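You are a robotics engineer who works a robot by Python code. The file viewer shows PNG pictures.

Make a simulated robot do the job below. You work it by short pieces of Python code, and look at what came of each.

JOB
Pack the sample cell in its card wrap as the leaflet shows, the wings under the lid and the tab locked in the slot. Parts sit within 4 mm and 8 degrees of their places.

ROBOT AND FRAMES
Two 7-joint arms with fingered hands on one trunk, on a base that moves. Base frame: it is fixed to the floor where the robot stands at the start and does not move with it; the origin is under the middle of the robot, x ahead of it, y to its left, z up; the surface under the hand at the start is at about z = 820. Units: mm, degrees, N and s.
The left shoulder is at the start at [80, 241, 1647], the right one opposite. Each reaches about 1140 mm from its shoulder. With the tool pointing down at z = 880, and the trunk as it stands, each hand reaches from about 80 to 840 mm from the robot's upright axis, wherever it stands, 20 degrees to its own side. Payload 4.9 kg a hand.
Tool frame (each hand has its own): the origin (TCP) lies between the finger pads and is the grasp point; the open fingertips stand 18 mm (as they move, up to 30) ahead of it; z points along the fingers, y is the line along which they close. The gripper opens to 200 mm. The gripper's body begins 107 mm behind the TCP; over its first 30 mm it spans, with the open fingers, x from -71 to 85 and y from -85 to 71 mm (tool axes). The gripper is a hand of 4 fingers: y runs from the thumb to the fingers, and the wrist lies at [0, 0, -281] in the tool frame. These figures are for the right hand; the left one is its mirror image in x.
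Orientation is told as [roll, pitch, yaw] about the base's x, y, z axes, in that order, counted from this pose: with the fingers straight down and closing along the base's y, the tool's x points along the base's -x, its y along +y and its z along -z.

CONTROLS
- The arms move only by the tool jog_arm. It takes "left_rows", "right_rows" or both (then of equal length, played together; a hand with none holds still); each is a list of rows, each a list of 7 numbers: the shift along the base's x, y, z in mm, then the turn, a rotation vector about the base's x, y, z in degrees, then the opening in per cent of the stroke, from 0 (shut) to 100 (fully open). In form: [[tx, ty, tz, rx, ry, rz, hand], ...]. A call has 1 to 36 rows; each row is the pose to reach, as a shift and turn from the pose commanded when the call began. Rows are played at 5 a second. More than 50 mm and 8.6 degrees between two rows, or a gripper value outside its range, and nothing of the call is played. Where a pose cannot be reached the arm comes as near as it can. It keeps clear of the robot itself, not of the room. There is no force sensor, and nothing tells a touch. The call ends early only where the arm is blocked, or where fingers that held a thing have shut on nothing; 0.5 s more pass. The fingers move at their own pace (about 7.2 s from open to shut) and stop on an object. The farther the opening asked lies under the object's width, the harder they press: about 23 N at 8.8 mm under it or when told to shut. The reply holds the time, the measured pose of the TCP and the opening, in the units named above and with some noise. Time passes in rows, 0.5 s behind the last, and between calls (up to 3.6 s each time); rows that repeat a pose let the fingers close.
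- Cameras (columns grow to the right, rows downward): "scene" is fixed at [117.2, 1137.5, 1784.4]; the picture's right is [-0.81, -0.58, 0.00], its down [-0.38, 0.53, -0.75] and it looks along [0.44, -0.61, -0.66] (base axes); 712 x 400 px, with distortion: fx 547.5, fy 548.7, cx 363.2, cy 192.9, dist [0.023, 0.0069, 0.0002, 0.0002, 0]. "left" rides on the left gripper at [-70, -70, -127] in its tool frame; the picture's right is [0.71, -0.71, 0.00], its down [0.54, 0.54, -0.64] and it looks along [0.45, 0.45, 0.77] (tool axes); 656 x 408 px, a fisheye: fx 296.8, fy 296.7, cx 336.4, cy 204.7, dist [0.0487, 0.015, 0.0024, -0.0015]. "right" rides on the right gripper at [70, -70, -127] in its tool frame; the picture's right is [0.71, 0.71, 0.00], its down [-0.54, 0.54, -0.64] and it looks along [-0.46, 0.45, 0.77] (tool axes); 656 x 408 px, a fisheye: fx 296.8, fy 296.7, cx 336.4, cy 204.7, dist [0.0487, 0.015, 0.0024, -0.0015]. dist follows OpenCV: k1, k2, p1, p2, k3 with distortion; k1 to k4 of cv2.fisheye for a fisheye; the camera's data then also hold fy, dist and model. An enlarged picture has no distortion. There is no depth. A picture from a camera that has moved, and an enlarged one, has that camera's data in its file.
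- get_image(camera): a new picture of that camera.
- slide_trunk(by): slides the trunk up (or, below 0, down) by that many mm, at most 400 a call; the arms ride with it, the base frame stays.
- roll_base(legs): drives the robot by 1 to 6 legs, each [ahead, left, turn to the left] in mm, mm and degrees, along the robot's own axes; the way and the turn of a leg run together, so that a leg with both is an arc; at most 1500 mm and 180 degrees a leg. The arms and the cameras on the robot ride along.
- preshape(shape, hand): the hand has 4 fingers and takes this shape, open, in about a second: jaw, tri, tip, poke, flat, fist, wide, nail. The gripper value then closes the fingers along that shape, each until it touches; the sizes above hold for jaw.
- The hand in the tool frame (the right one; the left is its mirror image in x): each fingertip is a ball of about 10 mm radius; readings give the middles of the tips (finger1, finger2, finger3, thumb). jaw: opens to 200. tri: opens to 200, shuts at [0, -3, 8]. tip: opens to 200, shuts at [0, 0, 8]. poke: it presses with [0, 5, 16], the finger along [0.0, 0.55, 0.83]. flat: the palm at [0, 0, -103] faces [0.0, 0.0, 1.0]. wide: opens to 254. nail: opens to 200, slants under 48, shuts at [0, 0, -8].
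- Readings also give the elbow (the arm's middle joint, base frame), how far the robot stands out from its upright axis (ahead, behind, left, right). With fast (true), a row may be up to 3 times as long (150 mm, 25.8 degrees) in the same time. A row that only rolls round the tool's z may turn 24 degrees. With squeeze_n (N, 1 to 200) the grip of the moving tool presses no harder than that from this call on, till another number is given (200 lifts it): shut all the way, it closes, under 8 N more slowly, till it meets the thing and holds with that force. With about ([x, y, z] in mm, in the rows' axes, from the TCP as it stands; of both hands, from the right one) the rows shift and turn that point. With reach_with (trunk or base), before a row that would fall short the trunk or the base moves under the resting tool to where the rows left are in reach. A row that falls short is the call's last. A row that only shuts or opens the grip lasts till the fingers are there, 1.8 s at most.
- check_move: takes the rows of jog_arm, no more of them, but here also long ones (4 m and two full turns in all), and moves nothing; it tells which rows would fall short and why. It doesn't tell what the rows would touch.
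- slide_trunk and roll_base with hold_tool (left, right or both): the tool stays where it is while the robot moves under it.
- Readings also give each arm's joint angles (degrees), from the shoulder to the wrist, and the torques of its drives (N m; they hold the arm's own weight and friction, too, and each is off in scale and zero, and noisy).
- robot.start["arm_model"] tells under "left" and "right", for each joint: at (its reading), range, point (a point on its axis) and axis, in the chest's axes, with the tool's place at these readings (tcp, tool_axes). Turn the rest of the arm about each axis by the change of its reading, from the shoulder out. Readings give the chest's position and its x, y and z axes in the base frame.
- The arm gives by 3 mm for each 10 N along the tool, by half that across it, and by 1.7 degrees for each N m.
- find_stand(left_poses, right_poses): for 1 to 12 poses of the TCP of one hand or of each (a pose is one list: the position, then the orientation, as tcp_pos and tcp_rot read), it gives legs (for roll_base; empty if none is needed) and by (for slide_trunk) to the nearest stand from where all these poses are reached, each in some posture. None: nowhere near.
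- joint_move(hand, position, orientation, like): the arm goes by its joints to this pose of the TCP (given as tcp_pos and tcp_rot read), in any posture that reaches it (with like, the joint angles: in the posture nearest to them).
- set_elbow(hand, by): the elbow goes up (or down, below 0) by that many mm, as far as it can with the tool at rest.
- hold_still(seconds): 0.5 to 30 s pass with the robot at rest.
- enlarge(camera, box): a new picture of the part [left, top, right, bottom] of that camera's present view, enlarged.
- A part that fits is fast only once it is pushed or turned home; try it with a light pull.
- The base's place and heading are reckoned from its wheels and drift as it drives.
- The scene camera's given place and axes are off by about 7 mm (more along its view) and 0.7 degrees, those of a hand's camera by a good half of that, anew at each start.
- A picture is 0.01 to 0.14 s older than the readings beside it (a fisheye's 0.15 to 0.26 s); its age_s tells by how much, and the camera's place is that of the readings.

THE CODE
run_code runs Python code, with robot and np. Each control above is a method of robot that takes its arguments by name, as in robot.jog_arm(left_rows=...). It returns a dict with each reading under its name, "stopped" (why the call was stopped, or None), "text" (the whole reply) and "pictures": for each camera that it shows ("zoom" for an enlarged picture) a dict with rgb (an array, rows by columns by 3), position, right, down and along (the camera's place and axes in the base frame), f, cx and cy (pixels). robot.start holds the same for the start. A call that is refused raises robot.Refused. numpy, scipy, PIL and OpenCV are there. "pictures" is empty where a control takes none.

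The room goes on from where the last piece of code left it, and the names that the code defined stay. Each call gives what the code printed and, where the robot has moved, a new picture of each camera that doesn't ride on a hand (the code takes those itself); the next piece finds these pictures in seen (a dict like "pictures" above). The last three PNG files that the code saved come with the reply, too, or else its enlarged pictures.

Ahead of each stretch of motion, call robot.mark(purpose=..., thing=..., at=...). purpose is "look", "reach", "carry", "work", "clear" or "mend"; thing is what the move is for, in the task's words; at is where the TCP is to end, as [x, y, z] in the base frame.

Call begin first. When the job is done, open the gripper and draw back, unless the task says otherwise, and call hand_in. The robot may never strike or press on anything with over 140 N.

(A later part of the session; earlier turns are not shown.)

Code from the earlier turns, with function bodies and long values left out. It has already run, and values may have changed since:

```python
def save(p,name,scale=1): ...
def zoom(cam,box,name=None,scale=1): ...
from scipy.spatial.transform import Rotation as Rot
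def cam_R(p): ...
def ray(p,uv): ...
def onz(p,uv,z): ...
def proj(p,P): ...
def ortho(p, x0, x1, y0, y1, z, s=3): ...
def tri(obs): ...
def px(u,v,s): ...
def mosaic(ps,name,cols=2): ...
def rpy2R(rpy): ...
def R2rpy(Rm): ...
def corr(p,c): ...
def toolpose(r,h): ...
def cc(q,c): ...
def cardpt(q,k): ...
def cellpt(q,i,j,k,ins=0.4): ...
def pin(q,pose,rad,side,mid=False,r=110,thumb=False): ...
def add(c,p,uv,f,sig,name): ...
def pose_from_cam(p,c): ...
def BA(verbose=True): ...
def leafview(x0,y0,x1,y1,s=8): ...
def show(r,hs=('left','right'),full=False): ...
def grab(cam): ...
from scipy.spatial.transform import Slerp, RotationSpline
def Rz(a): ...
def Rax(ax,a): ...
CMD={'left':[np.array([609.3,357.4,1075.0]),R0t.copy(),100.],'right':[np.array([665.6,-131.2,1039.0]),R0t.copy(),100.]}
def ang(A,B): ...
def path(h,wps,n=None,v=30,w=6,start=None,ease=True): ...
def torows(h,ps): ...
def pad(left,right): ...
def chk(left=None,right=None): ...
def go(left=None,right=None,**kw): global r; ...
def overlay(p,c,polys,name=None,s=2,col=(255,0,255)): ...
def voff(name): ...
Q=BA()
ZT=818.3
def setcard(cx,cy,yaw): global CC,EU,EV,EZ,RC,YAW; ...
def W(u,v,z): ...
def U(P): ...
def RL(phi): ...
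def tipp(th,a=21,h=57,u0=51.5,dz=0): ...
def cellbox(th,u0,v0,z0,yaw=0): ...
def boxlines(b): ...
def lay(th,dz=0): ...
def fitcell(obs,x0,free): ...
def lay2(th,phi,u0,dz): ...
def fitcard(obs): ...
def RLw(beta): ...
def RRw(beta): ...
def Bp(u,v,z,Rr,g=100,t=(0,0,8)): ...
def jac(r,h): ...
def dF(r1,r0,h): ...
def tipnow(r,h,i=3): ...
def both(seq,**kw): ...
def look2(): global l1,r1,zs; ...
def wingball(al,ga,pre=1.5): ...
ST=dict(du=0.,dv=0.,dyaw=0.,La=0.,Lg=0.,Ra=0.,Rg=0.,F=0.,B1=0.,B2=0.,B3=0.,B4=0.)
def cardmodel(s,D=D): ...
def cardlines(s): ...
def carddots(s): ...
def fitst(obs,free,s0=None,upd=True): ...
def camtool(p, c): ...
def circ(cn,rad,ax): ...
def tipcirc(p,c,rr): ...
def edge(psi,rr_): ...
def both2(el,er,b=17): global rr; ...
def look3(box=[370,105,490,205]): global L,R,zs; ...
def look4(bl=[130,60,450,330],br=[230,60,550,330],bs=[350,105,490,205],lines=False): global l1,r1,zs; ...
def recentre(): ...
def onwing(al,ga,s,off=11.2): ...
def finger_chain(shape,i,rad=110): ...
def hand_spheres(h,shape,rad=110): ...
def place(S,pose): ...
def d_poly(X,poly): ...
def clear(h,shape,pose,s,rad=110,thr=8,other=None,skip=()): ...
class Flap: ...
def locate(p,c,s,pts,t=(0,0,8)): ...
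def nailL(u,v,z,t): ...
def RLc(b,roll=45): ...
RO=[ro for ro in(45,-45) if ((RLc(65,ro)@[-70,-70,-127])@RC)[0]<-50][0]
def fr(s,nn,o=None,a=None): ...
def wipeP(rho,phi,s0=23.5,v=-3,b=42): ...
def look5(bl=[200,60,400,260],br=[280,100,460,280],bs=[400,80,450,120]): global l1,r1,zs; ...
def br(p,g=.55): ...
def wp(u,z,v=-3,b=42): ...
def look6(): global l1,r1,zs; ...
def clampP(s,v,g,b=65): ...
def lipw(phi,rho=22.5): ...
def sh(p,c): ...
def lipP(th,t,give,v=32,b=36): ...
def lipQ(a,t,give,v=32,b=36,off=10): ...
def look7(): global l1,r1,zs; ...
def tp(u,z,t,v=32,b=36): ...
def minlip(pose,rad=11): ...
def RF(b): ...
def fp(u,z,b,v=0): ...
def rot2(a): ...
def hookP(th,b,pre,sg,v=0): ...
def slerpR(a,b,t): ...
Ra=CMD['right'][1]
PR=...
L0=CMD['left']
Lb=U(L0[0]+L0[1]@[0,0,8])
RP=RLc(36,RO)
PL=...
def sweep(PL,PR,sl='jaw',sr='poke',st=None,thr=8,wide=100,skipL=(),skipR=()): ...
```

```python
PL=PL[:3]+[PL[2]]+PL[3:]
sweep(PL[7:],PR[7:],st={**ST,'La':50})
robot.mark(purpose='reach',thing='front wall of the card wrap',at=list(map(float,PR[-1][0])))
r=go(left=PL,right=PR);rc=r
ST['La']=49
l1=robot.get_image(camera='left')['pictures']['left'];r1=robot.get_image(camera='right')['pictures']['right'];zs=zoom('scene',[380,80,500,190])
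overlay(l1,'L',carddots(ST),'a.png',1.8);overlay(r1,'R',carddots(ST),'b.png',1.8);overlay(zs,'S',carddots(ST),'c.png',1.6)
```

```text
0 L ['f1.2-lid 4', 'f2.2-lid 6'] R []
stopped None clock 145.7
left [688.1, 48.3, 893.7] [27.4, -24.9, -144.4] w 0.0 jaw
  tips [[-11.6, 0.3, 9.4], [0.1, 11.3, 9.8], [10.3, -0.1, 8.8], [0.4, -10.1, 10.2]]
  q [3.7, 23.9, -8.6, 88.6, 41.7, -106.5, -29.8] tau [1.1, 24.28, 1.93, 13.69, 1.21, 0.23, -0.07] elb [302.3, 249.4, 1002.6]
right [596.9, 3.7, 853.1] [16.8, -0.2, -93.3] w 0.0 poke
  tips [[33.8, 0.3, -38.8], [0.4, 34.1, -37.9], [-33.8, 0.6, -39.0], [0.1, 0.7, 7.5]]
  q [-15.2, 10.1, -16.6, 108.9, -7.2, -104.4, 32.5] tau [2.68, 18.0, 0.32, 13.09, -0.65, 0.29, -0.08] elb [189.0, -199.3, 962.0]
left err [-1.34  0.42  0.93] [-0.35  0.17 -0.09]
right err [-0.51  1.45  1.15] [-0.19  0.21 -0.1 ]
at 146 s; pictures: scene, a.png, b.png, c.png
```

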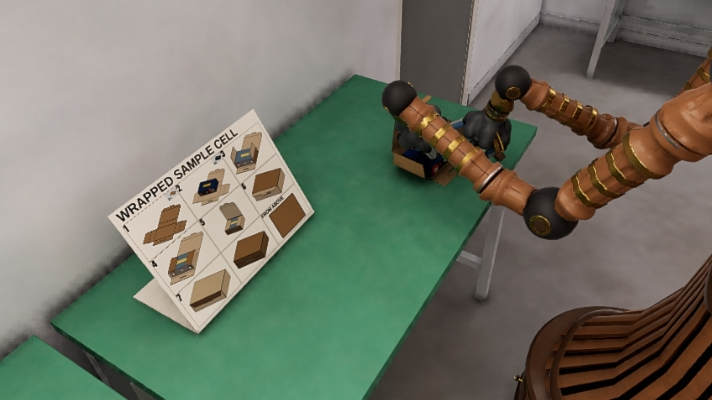

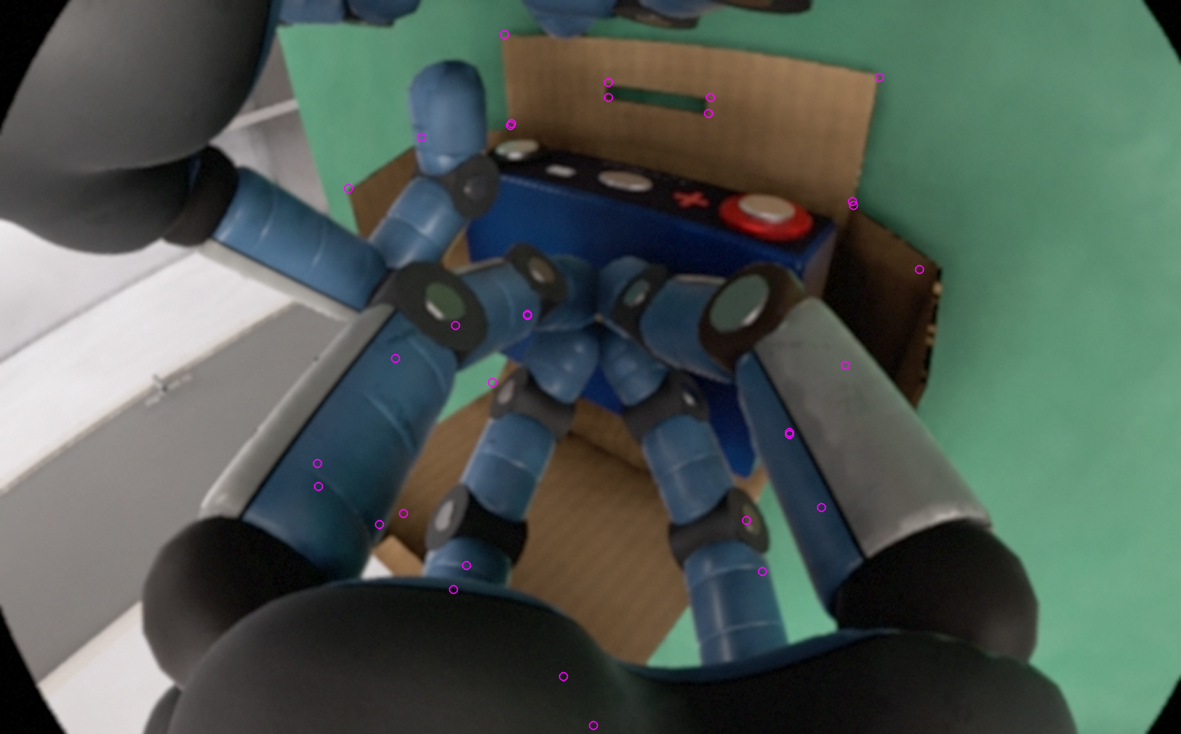

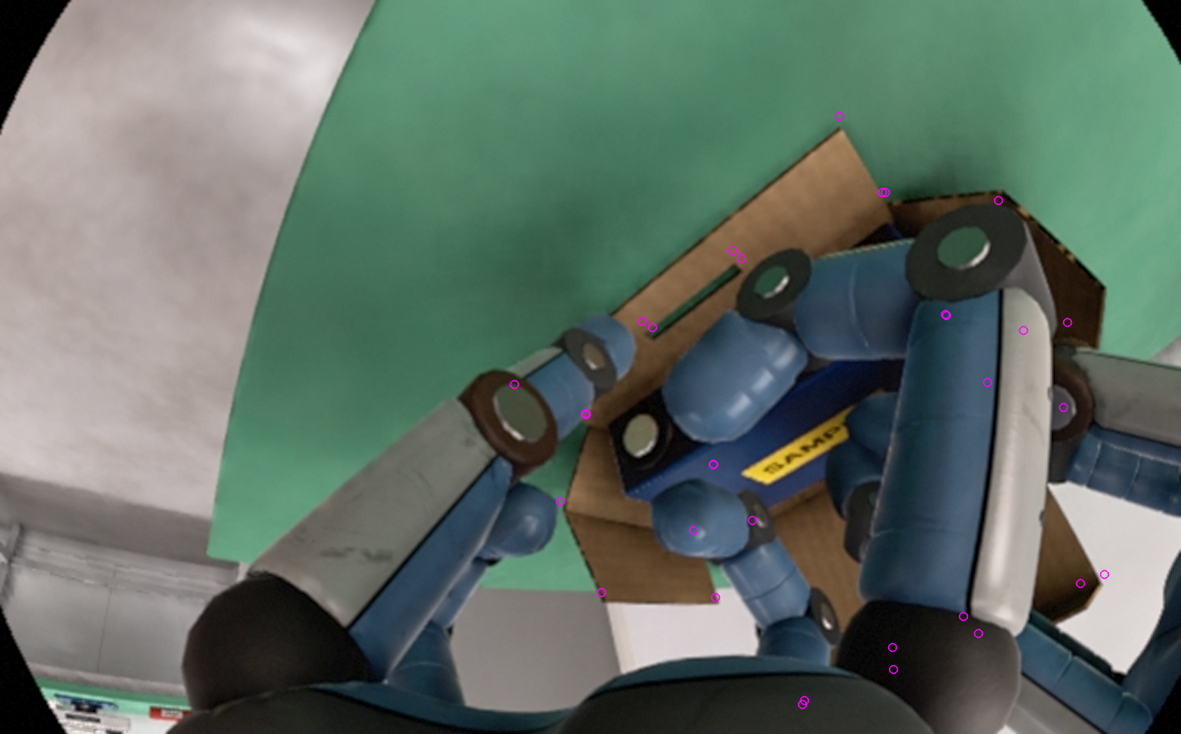

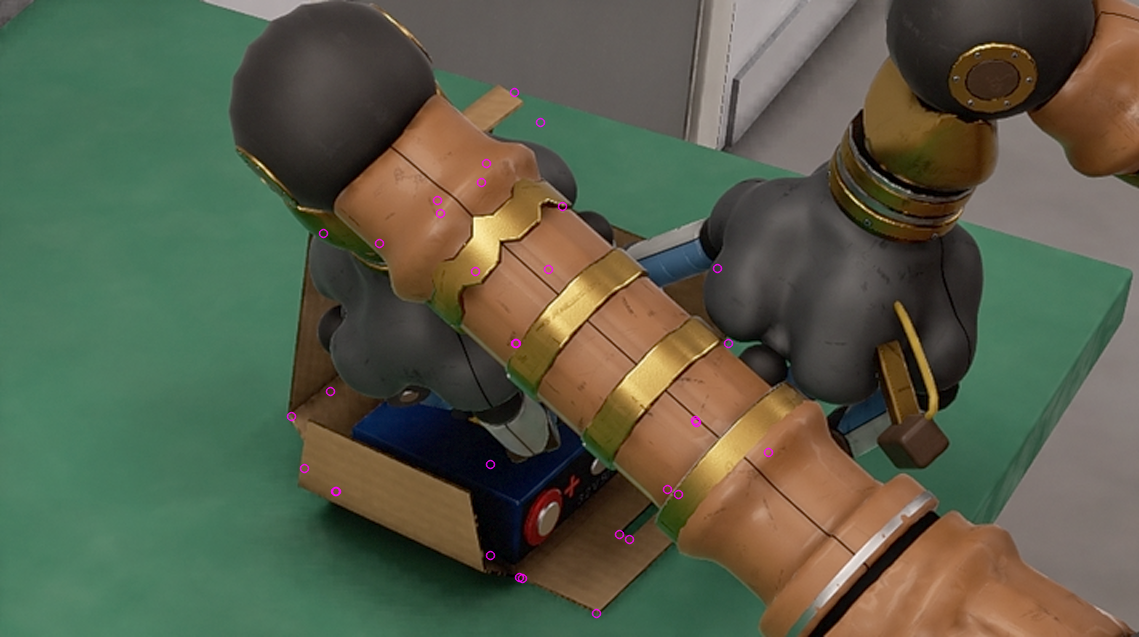

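```python
l1=zoom('left',[260,5,540,170]);overlay(l1,'L',[],'a.png',2)
zs=zoom('scene',[405,145,465,190]);overlay(zs,'S',[],'b.png',1.8)
r1=zoom('right',[300,215,410,345]);overlay(r1,'R',[],'c.png',1.5)
```

```text
at 146 s; pictures: a.png, b.png, c.png
```

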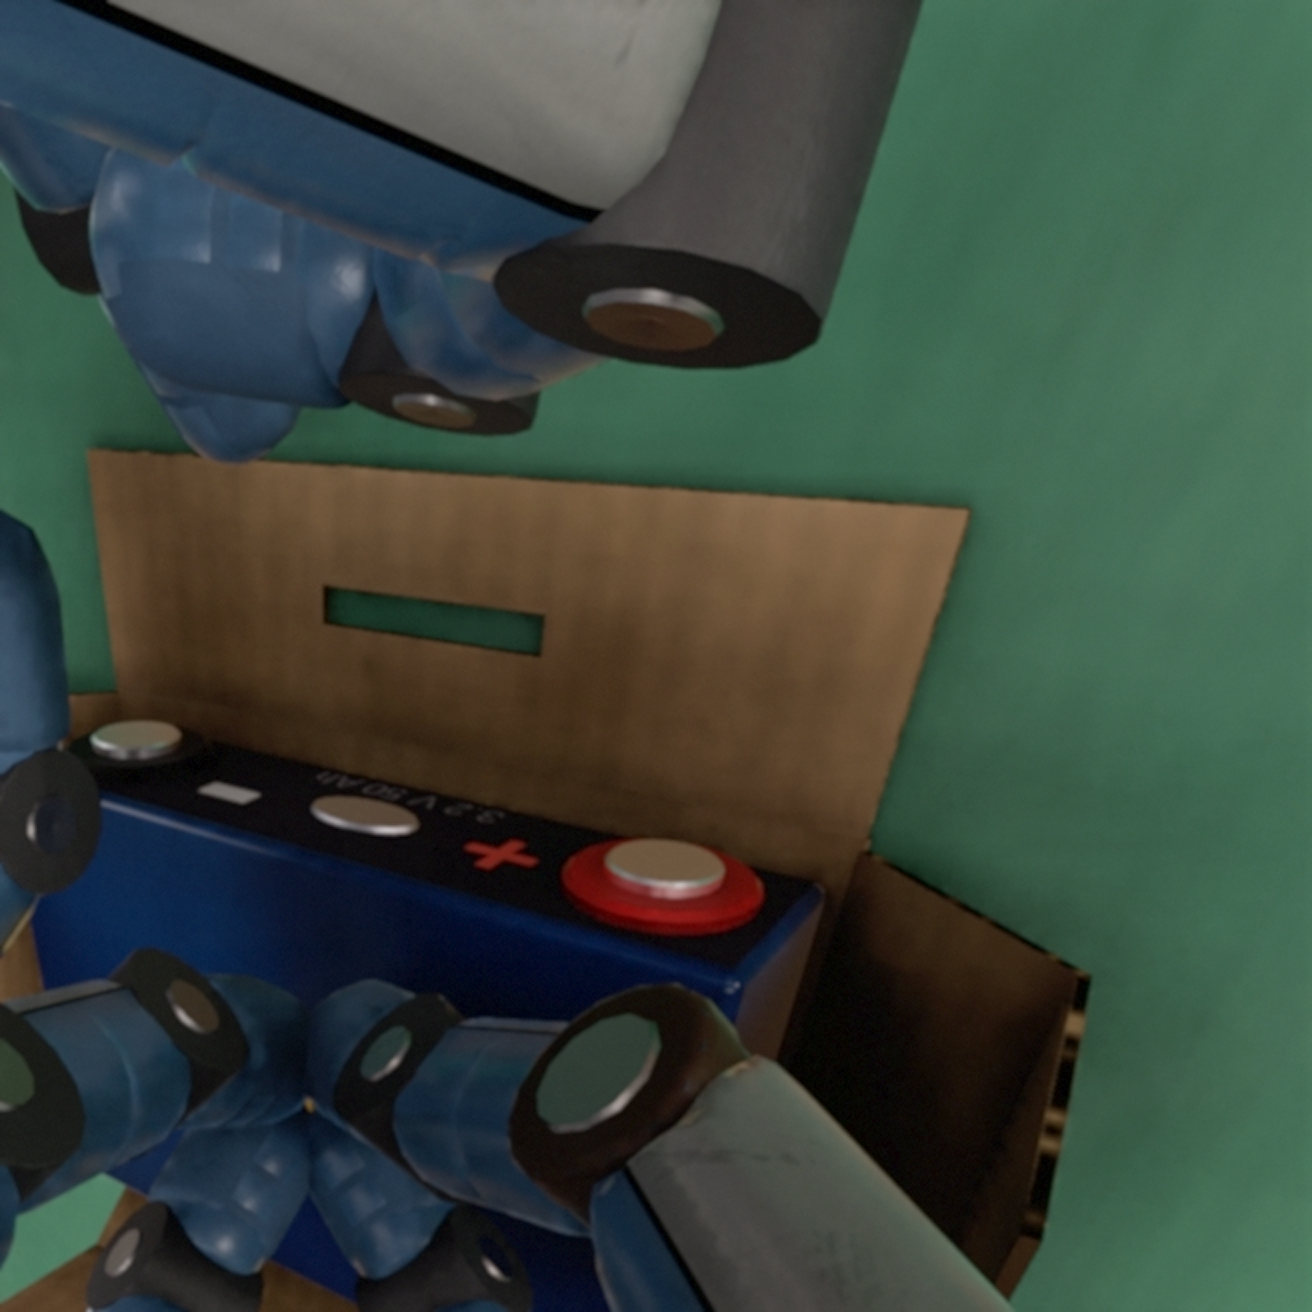

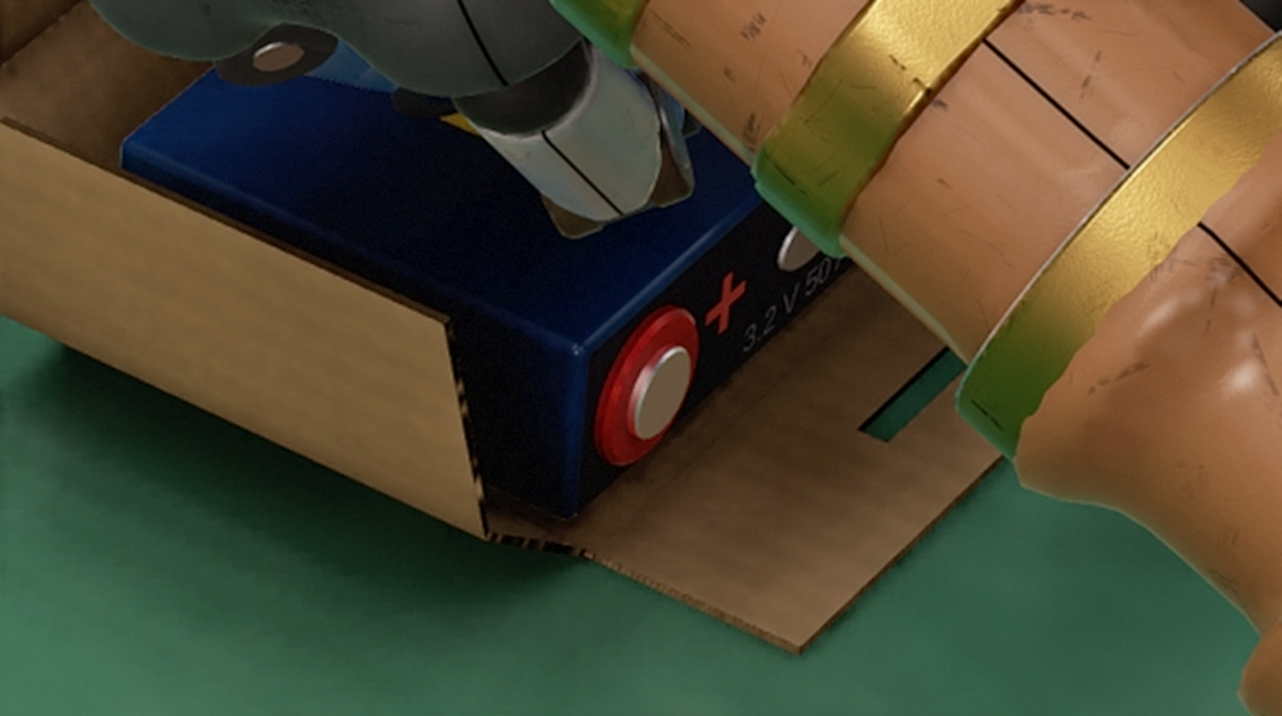

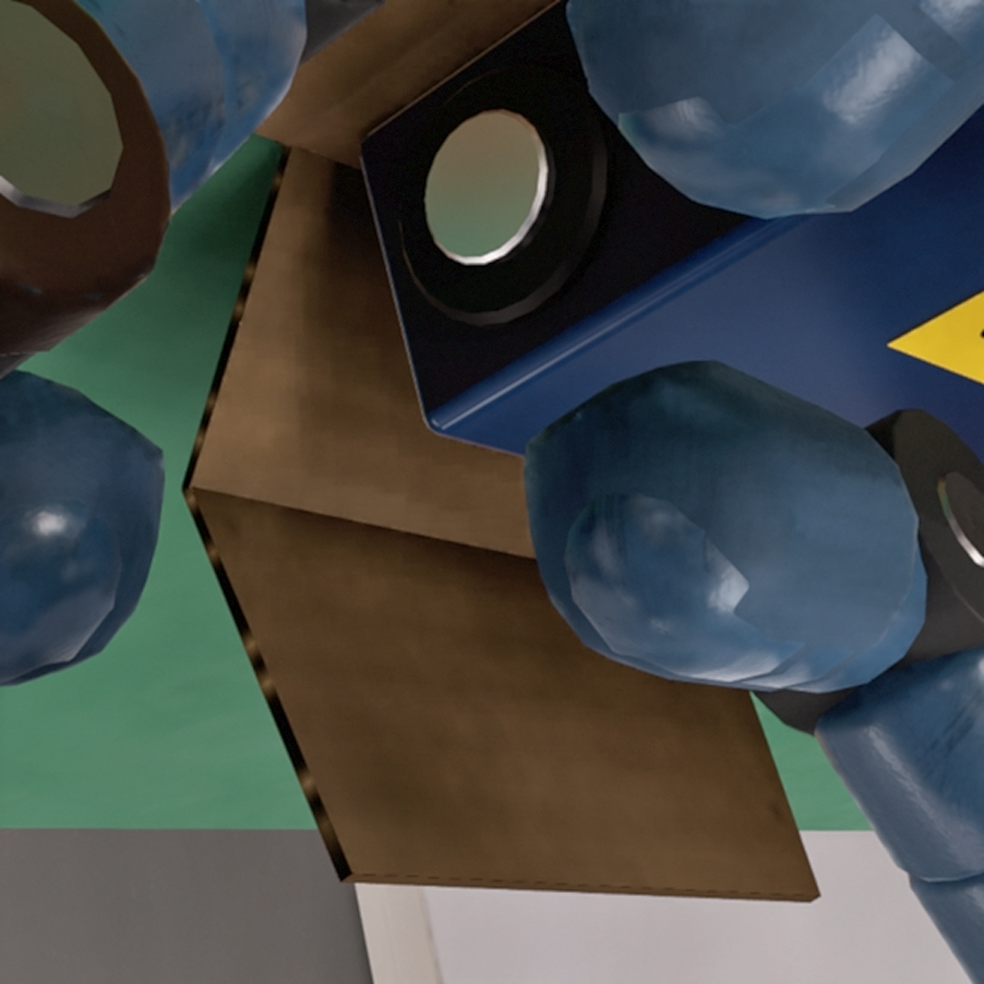

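```python
def onz(p,c,s,uv,z):
    q=corr(p,cc(Q,c));x,y=px(*uv,s);d=np.array(q['along'])+(x-q['cx'])/q['f']*np.array(q['right'])+(y-q['cy'])/q['f']*np.array(q['down'])
    o=np.array(q['position']);return U(o+d*(ZT+z-o[2])/d[2])
for z in(1.3,2.8):
    print(z)
    for k,uv in dict(fR=(88,450),fL=(970,510),sbR=(323,586),sbL=(546,615),saR=(324,624),saL=(541,656),f0R=(118,694),f0L=(873,843)).items(): print(' L',k,onz(l1,'L',2,uv,z))
    for k,uv in dict(c1=(240,746),c2=(520,813),c3=(812,883)).items(): print(' L',k,onz(l1,'L',2,uv,z+1.2))
    print(' L poles',onz(l1,'L',2,(136,735),z+19.1),onz(l1,'L',2,(665,861),z+19.1))
    for k,uv in dict(fL=(801,648),sbL=(886,443),saL=(858,430),f0L=(590,549),c1=(578,514),c2=(850,268)).items(): print(' S',k,onz(zs,'S',1.8,uv,z+(k[0]=='c')*.6))
    for k,uv in dict(bR=(289,146),c1=(366,137),c2=(558,2)).items(): print(' R',k,onz(r1,'R',1.5,uv,z+(k[0]=='c')*.6))
```

```text
1.3
 L fR [-95.38 -78.36   1.3 ]
 L fL [-96.86  78.01   1.3 ]
 L sbR [-78.18 -22.32   1.3 ]
 L sbL [-78.66  21.88   1.3 ]
 L saR [-72.12 -22.1    1.3 ]
 L saL [-72.69  21.86   1.3 ]
 L f0R [-51.75 -77.84   1.3 ]
 L f0L [-54.94  79.66   1.3 ]
 L c1 [-47.42 -42.59   2.5 ]
 L c2 [-47.47  21.99   2.5 ]
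 L c3 [-47.48  73.19   2.5 ]
 L poles [-51.82 -54.03  20.4 ] [-52.62  55.4   20.4 ]
 S fL [-97.81  77.43   1.3 ]
 S sbL [-79.34  21.49   1.3 ]
 S saL [-73.54  21.43   1.3 ]
 S f0L [-54.87  77.46   1.3 ]
 S c1 [-48.31  71.44   1.9 ]
 S c2 [-47.83 -16.19   1.9 ]
 R bR [-46.65 -83.72   1.3 ]
 R c1 [-40.01 -76.86   1.9 ]
 R c2 [-40.09 -45.26   1.9 ]
2.8
 L fR [-95.56 -76.78   2.8 ]
 L fL [-97.03  78.26   2.8 ]
 L sbR [-78.51 -21.22   2.8 ]
 L sbL [-78.99  22.6    2.8 ]
 L saR [-72.49 -21.     2.8 ]
 L saL [-73.06  22.58   2.8 ]
 L f0R [-52.3  -76.27   2.8 ]
 L f0L [-55.46  79.89   2.8 ]
 L c1 [-48.01 -41.3    4.  ]
 L c2 [-48.06  22.72   4.  ]
 L c3 [-48.08  73.48   4.  ]
 L poles [-52.44 -52.49  21.9 ] [-53.23  55.89  21.9 ]
 S fL [-98.67  78.99   2.8 ]
 S sbL [-80.23  23.15   2.8 ]
 S saL [-74.44  23.08   2.8 ]
 S f0L [-55.8   79.03   2.8 ]
 S c1 [-49.25  73.02   3.4 ]
 S c2 [-48.78 -14.47   3.4 ]
 R bR [-48.53 -82.21   2.8 ]
 R c1 [-41.98 -75.42   3.4 ]
 R c2 [-42.06 -44.18   3.4 ]
at 146 s; pictures: none, as the robot has not moved
```

```python
ST.update(La=35,B1=49,B2=47,B3=90)
def give(b,F):
    t=np.radians(b);y=np.array([np.cos(t),np.sin(t)]);z=np.array([np.sin(t),-np.cos(t)]);d=-.87*y+.5*z
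    return .45*np.array(F)+.95*d*(d@F)
def hookF(th,b,P,S,v=-22,du=0):
    t=np.radians(th);d=np.array([np.cos(t),-np.sin(t)]);nn=np.array([np.sin(t),np.cos(t)])
    e=np.array([-55.2+du,2.0])-41.4*d;p=e-rot2(b-17)@[2.5,-10.3]+give(b,P*d+S*nn)
    return fp(p[0],p[1],b,v)
def ball(p): return U(p[0]+p[1]@[0,0,8]).round(1)
HK=[(0,17,9,0),(8,18,10,1),(18,23,10,2.2),(32,31,10,3.4),(48,40,10,3.6),(65,47,10,3.7),(80,50,10,3.8),(92,50,11,4)]
for a in HK: print(a,ball(hookF(*a)))
pl=Bp(-20,22,48,RP,0)
robot.mark(purpose='work',thing='front wall of the card wrap (fold it up)',at=list(map(float,hookF(*HK[-1])[0])))
PL=path('left',[pl],n=5)
PR=path('right',[fp(-106,11.3,17,-22)],n=4);PR+=path('right',[fp(-92.5,11.8,17,-22)],n=4,start=PR[-1])
PR+=path('right',[hookF(*a) for a in HK[:4]],n=8,start=PR[-1])
chk(PL,PR+path('right',[hookF(*a) for a in HK[4:]],n=8,start=PR[-1]))
```

```text
(0, 17, 9, 0) [-91.  -22.   16.6]
(8, 18, 10, 1) [-90.2 -22.   22.4]
(18, 23, 10, 2.2) [-90.5 -22.   28.4]
(32, 31, 10, 3.4) [-89.3 -22.   34.7]
(48, 40, 10, 3.6) [-85.5 -22.   37.7]
(65, 47, 10, 3.7) [-77.8 -22.   38.6]
(80, 50, 10, 3.8) [-69.  -22.   38.3]
(92, 50, 11, 4) [-61.6 -22.   35.9]
24 every row is in reach
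left fingertips at the last pose, as now bent (base frame): [[679.0, 34.0, 870.0], [696.0, 33.0, 869.0], [696.0, 47.0, 861.0], [681.0, 47.0, 860.0]]
right fingertips at the last pose, as now bent (base frame): [[611.0, 37.0, 885.0], [632.0, 2.0, 911.0], [607.0, -31.0, 885.0], [645.0, 1.0, 855.0]]
at 146 s; pictures: scene
```

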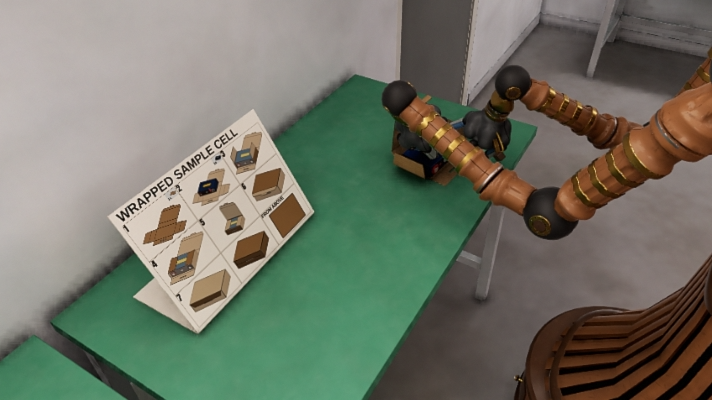

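```python
r=go(left=PL,right=PR[:8])
print(tipnow(r,'right'),dF(r,rc,'right'),dF(r,rc,'left'))
l1=zoom('left',[260,5,500,150]);overlay(l1,'L',carddots(ST),'a.png',1.5)
r1=zoom('right',[270,50,520,260]);overlay(r1,'R',carddots(ST),'b.png',1.5)
```

```text
stopped None clock 147.8
left [687.5, 47.0, 881.5] [27.6, -24.7, -144.6] w 0.0 jaw
  tips [[-11.5, 2.2, 8.4], [-1.0, 11.6, 10.2], [9.8, 3.5, 8.0], [-0.4, -5.9, 6.6]]
  q [3.7, 23.6, -8.6, 87.1, 41.5, -105.0, -31.1] tau [0.04, 16.9, -0.95, 6.07, -1.5, 0.78, 0.03] elb [297.0, 250.0, 1004.7]
right [609.2, 3.9, 841.0] [16.7, -0.1, -93.2] w 0.0 poke
  tips [[33.8, 0.3, -38.8], [0.4, 34.1, -37.9], [-33.8, 0.6, -39.0], [0.2, -2.6, 9.1]]
  q [-14.9, 11.1, -16.2, 105.5, -6.6, -102.3, 32.2] tau [3.61, 20.37, 2.43, 12.31, -0.98, 1.49, -0.18] elb [199.4, -199.3, 966.4]
left err [-1.83  1.11  8.73] [-0.38 -0.1  -0.2 ]
right err [-2.69  2.46  3.25] [-0.08  0.31 -0.  ]
[-97.53 -19.51  13.24] [-5.8  -0.74  2.41] [-4.73  2.99 18.73]
at 148 s; pictures: scene, a.png, b.png
```

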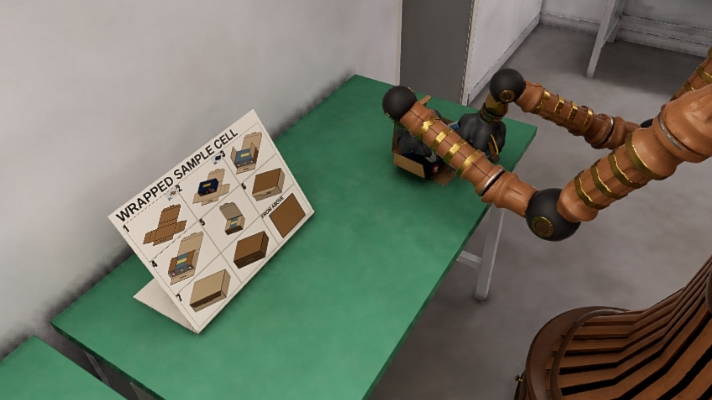

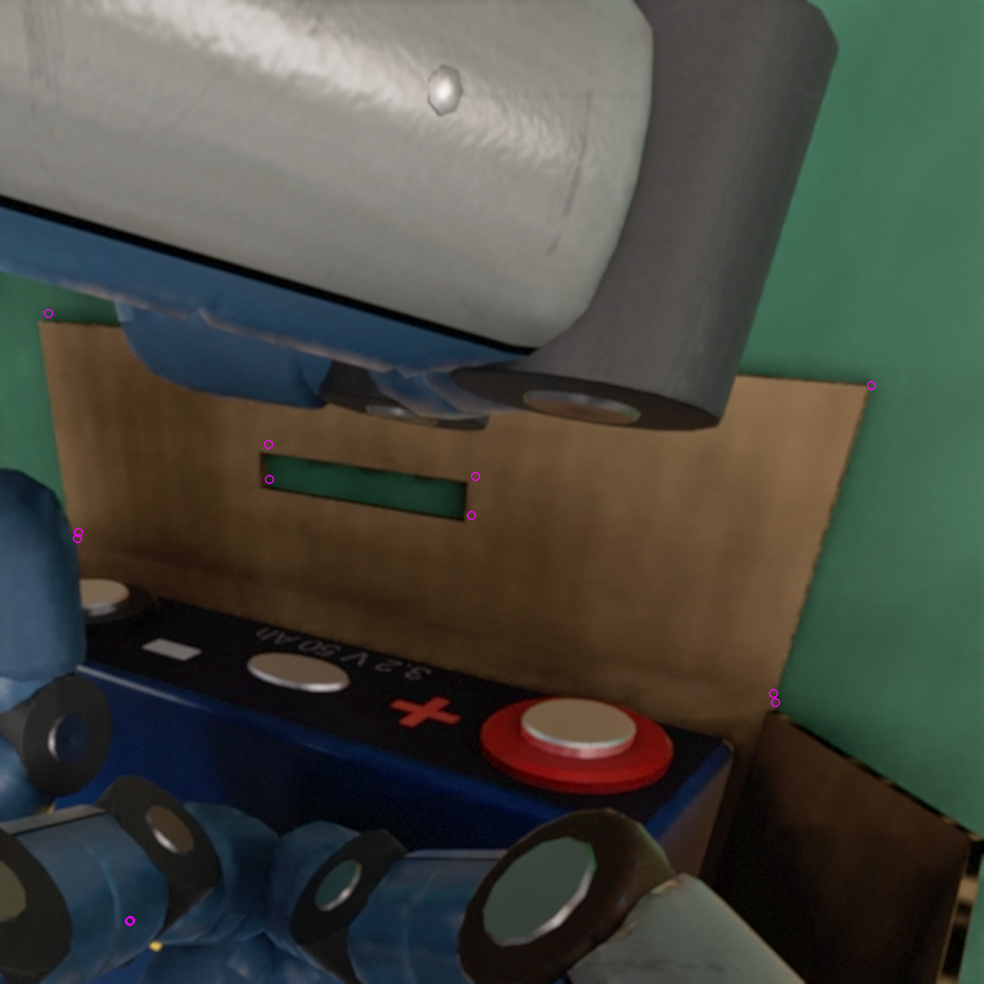

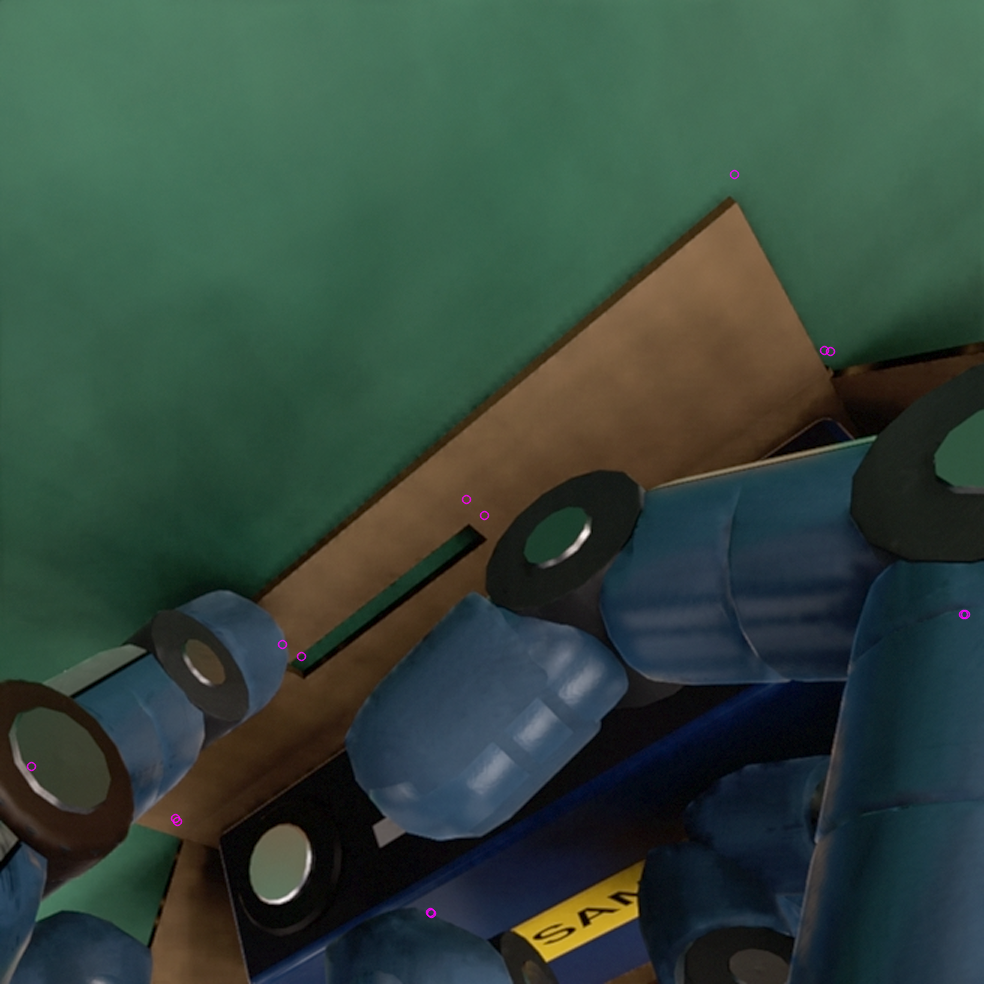

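```python
r=go(right=path('right',[hookF(*a,du=1.8) for a in HK[:5]],n=11))
print(tipnow(r,'right'),dF(r,rc,'right'),dF(r,rc,'left'))
ST['F']=48
l1=zoom('left',[260,5,500,150]);overlay(l1,'L',carddots(ST),'a.png',1.3)
r1=zoom('right',[270,50,520,260]);overlay(r1,'R',carddots(ST),'b.png',1.3)
zs=zoom('scene',[415,140,485,190]);overlay(zs,'S',carddots(ST),'c.png',1.3)
```

```text
stopped None clock 150.5
right [616.4, 1.9, 863.3] [39.7, -0.1, -93.0] w 0.0 poke
  tips [[33.8, 0.3, -38.8], [0.4, 34.1, -37.9], [-33.8, 0.6, -39.0], [0.3, 0.3, 8.7]]
  q [-16.2, 0.2, -19.2, 113.9, -23.8, -81.7, 35.0] tau [1.46, 13.79, 0.28, 14.27, -1.06, 0.92, -0.1] elb [117.3, -218.1, 950.7]
right err [-1.47  0.8   1.2 ] [-0.08  0.3   0.2 ]
[-84.57 -20.98  38.5 ] [ 0.99 -0.1  -1.21] [-3.23  2.48 21.05]
at 151 s; pictures: scene, a.png, b.png, c.png
```

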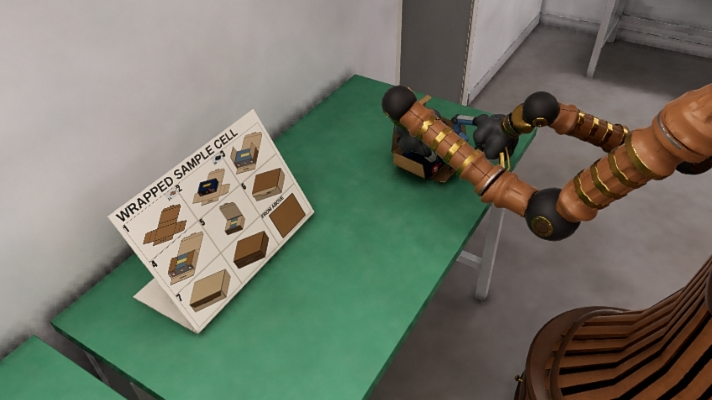

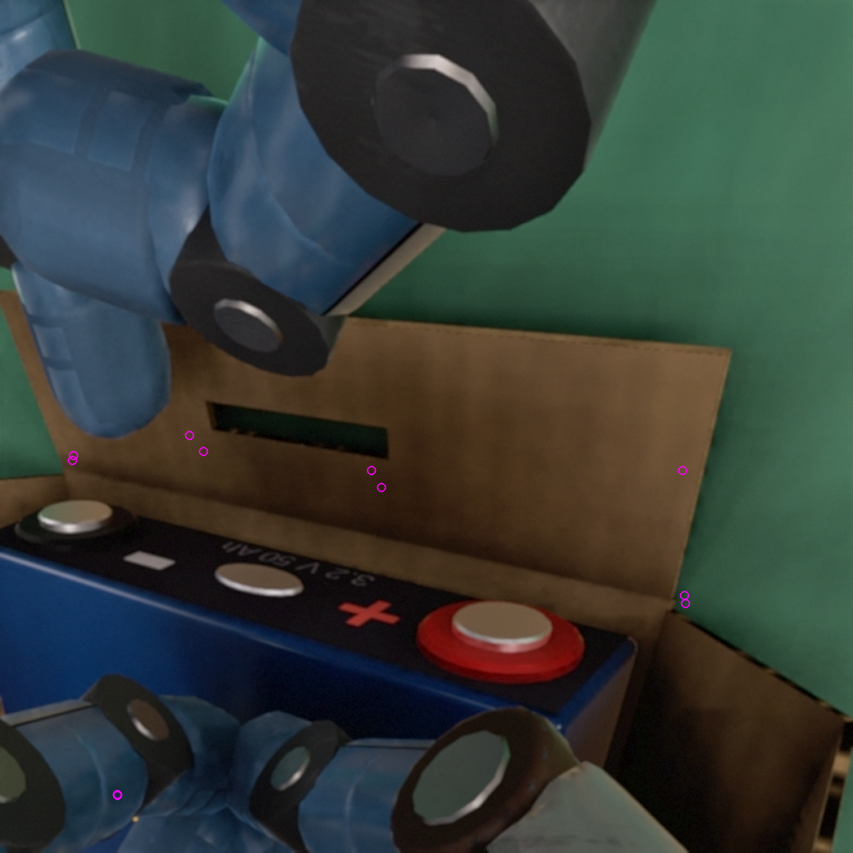

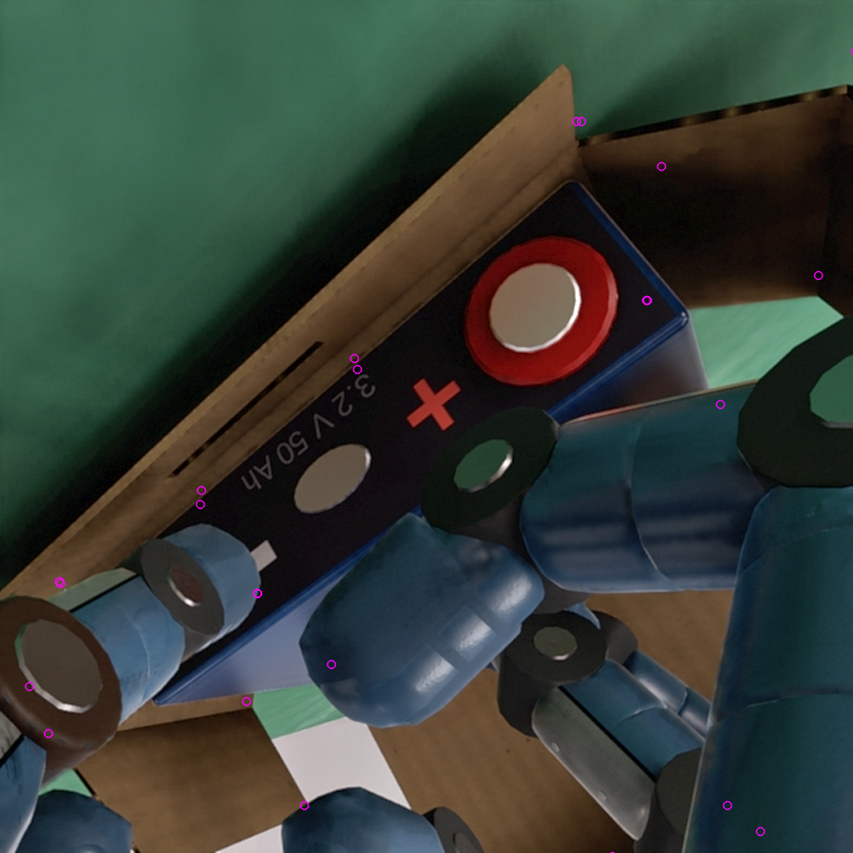

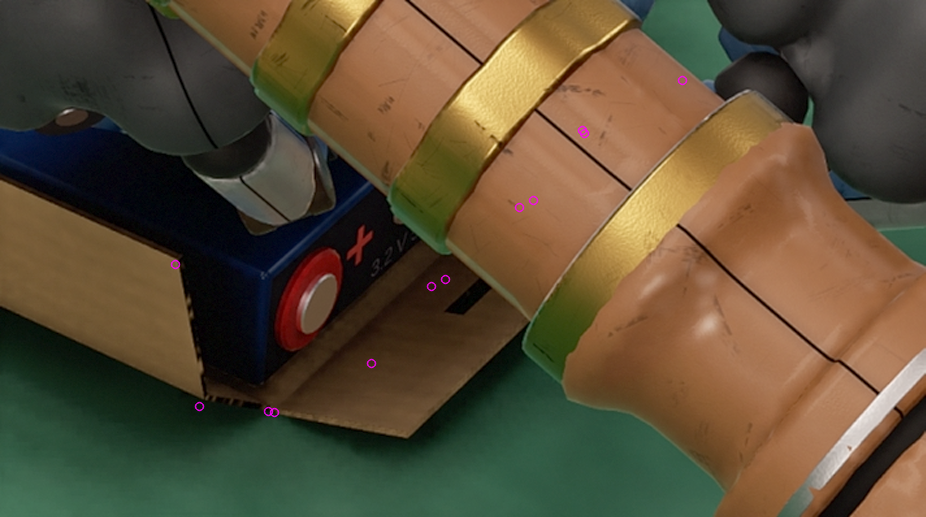

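```python
o=fitst([(l1,'L',1.3,{'fL':(731,350),'f0L':(674,603),'f0R':(66,477),'sbR':(206,402),'sbL':(388,428),'saL':(388,459),'saR':(213,430)}),
(r1,'R',1.3,{'fL':(566,67),'f0L':(577,140),'Lc_f':(850,90)}),
(zs,'S',1.3,{'fL':(408,436),'f0L':(275,408),'Lc_f':(203,398),'Lw_f':(181,260)})],['du','dv','dyaw','F','La','Lg','dz'],s0={**ST,'F':20},upd=False)
print(U(cardmodel({**ST,**o})['fL']),U(cardmodel({**ST,**o})['fR']))
for b in(25,30,35,40): print(b,clear('right','poke',fp(-106,14,b,-22),{**ST,'F':20},thr=12))
```

```text
{'du': 2.2, 'dv': 0.89, 'dyaw': 1.45, 'F': 15.1, 'La': 37.84, 'Lg': 46.41, 'dz': 1.3} res [-0.2 -0.1 -0.4 -0.4 -0.4 -0.6  0.3  0.4  0.2  0.   0.5  0.1  0.1  0.4 -0.4  0.2 -0.1  0.2  0.3 -0.7 -0.1 -0.1 -0.1  0.3  0.7 -0.2 -0.5 -0.5] voff [ 0.2 -0.3  0.4 -0.   0.5 -1.9 -1.6  1.4 -1.1]
[-94.91  76.46  12.58] [-90.97 -79.49  12.58]
25 ['th.2-front 1', 'th.2-table 4']
30 ['th.2-front 1', 'th.2-table 4']
35 ['th.2-front 1', 'th.1-table 11', 'th.2-table 4']
40 ['th.2-front 1', 'th.1-table 9', 'th.2-table 4']
at 151 s; pictures: none, as the robot has not moved
```

```python
ST.update(o); recentre(); print(CC,YAW,ST)
def padF(th,b,P,S,v=-18,du=1.5,off=(10.3,0)):
    t=np.radians(th);d=np.array([np.cos(t),-np.sin(t)]);nn=np.array([np.sin(t),np.cos(t)])
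    e=np.array([-55.2+du,2.0])-41.4*d-.8*nn;p=e-np.array(off)+give(b,P*d+S*nn)
    return fp(p[0],p[1],b,v)
HP=[(15,40,7,0),(30,40,8,1.6),(48,40,8,3.4),(66,40,7,3.6),(80,40,5,3.7),(91,40,4,3.8)]
for a in HP: print(a,ball(padF(*a)))
PR=path('right',[fp(-105,29,40,-20),fp(-110,17,40,-18),fp(-107,11.8,40,-18),padF(*HP[0])],n=7)
PR+=path('right',[padF(*a) for a in HP[1:]],n=11,start=PR[-1])
RP=RLc(36,RO);L0=CMD['left']
PL=[L0]*14+path('left',[[L0[0]+[0,6,19],L0[1],0]],n=4)
sweep(PL,PR,skipL=('th.2','f1.2','f2.2','f3.2','th.1','f3.1'),skipR=('th.2',),thr=5)
chk(PL,PR)
```

```text
[710.05  18.88 818.3 ] -1.7499999999999993 {'du': 0, 'dv': 0, 'dyaw': 0, 'La': 37.84, 'Lg': 46.41, 'Ra': 51.19, 'Rg': 46.06, 'F': 15.1, 'B1': 49, 'B2': 47, 'B3': 90, 'B4': 85, 'dz': 1.3}
(15, 40, 7, 0) [-100.9  -18.    11.7]
(30, 40, 8, 1.6) [-96.7 -18.   21. ]
(48, 40, 8, 3.4) [-89.  -18.   29.9]
(66, 40, 7, 3.6) [-79.6 -18.   35. ]
(80, 40, 5, 3.7) [-70.8 -18.   38.5]
(91, 40, 4, 3.8) [-63.2 -18.   39.3]
18 every row is in reach
left fingertips at the last pose, as now bent (base frame): [[681.0, 40.0, 890.0], [696.0, 38.0, 889.0], [697.0, 50.0, 882.0], [684.0, 52.0, 883.0]]
right fingertips at the last pose, as now bent (base frame): [[617.0, 39.0, 894.0], [643.0, 5.0, 915.0], [615.0, -29.0, 894.0], [647.0, 4.0, 858.0]]
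at 151 s; pictures: scene
```

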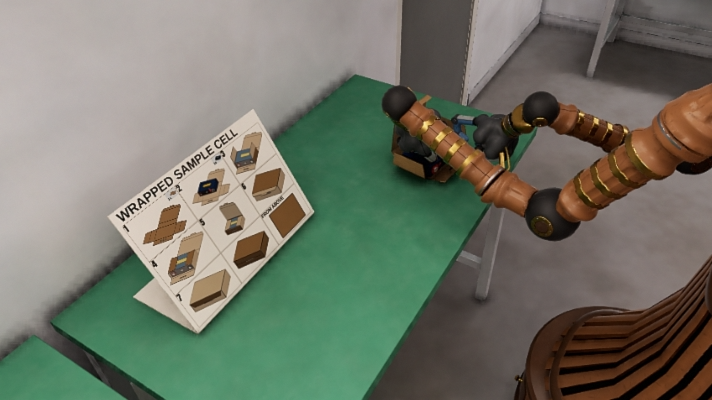

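```python
robot.mark(purpose='work',thing='front wall of the card wrap (fold it up)',at=list(map(float,PR[-1][0])))
r=go(left=PL,right=PR)
print(tipnow(r,'right'),dF(r,rc,'right'),dF(r,rc,'left'))
ST['F']=90
def look8():
    global l1,r1,zs
    l1=zoom('left',[270,60,530,190]);overlay(l1,'L',carddots(ST),'a.png',1.5)
    r1=zoom('right',[270,50,520,260]);overlay(r1,'R',carddots(ST),'b.png',1.5)
    zs=zoom('scene',[405,145,465,190]);overlay(zs,'S',carddots(ST),'c.png',1.5)
look8()
```

```text
stopped None clock 155.4
left [688.6, 51.3, 892.0] [27.3, -24.9, -144.4] w 0.0 jaw
  tips [[-12.2, -0.1, 9.0], [-1.0, 11.6, 10.2], [10.5, 1.0, 9.5], [-0.6, -9.7, 8.2]]
  q [4.0, 23.8, -8.4, 88.5, 41.6, -106.5, -30.2] tau [0.94, 24.76, 1.74, 13.2, 1.14, 0.28, -0.02] elb [299.0, 248.9, 1002.3]
right [642.2, 3.4, 865.1] [39.6, -0.1, -91.9] w 0.0 poke
  tips [[33.8, 0.3, -38.8], [0.4, 34.1, -37.9], [-33.8, 0.6, -39.0], [-0.5, 0.7, 8.9]]
  q [-15.6, 2.5, -18.5, 111.8, -21.8, -80.9, 33.1] tau [1.9, 16.4, 0.44, 13.82, -1.32, 1.46, -0.08] elb [130.9, -213.2, 953.9]
left err [-0.73 -0.59  0.23] [-0.28  0.22 -0.13]
right err [1.04 0.43 1.37] [-0.09  0.4  -0.15]
[-61.14 -18.07  40.39] [-2.55 -0.88 -0.67] [-0.36  0.25  0.43]
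at 155 s; pictures: scene, a.png, b.png, c.png
```

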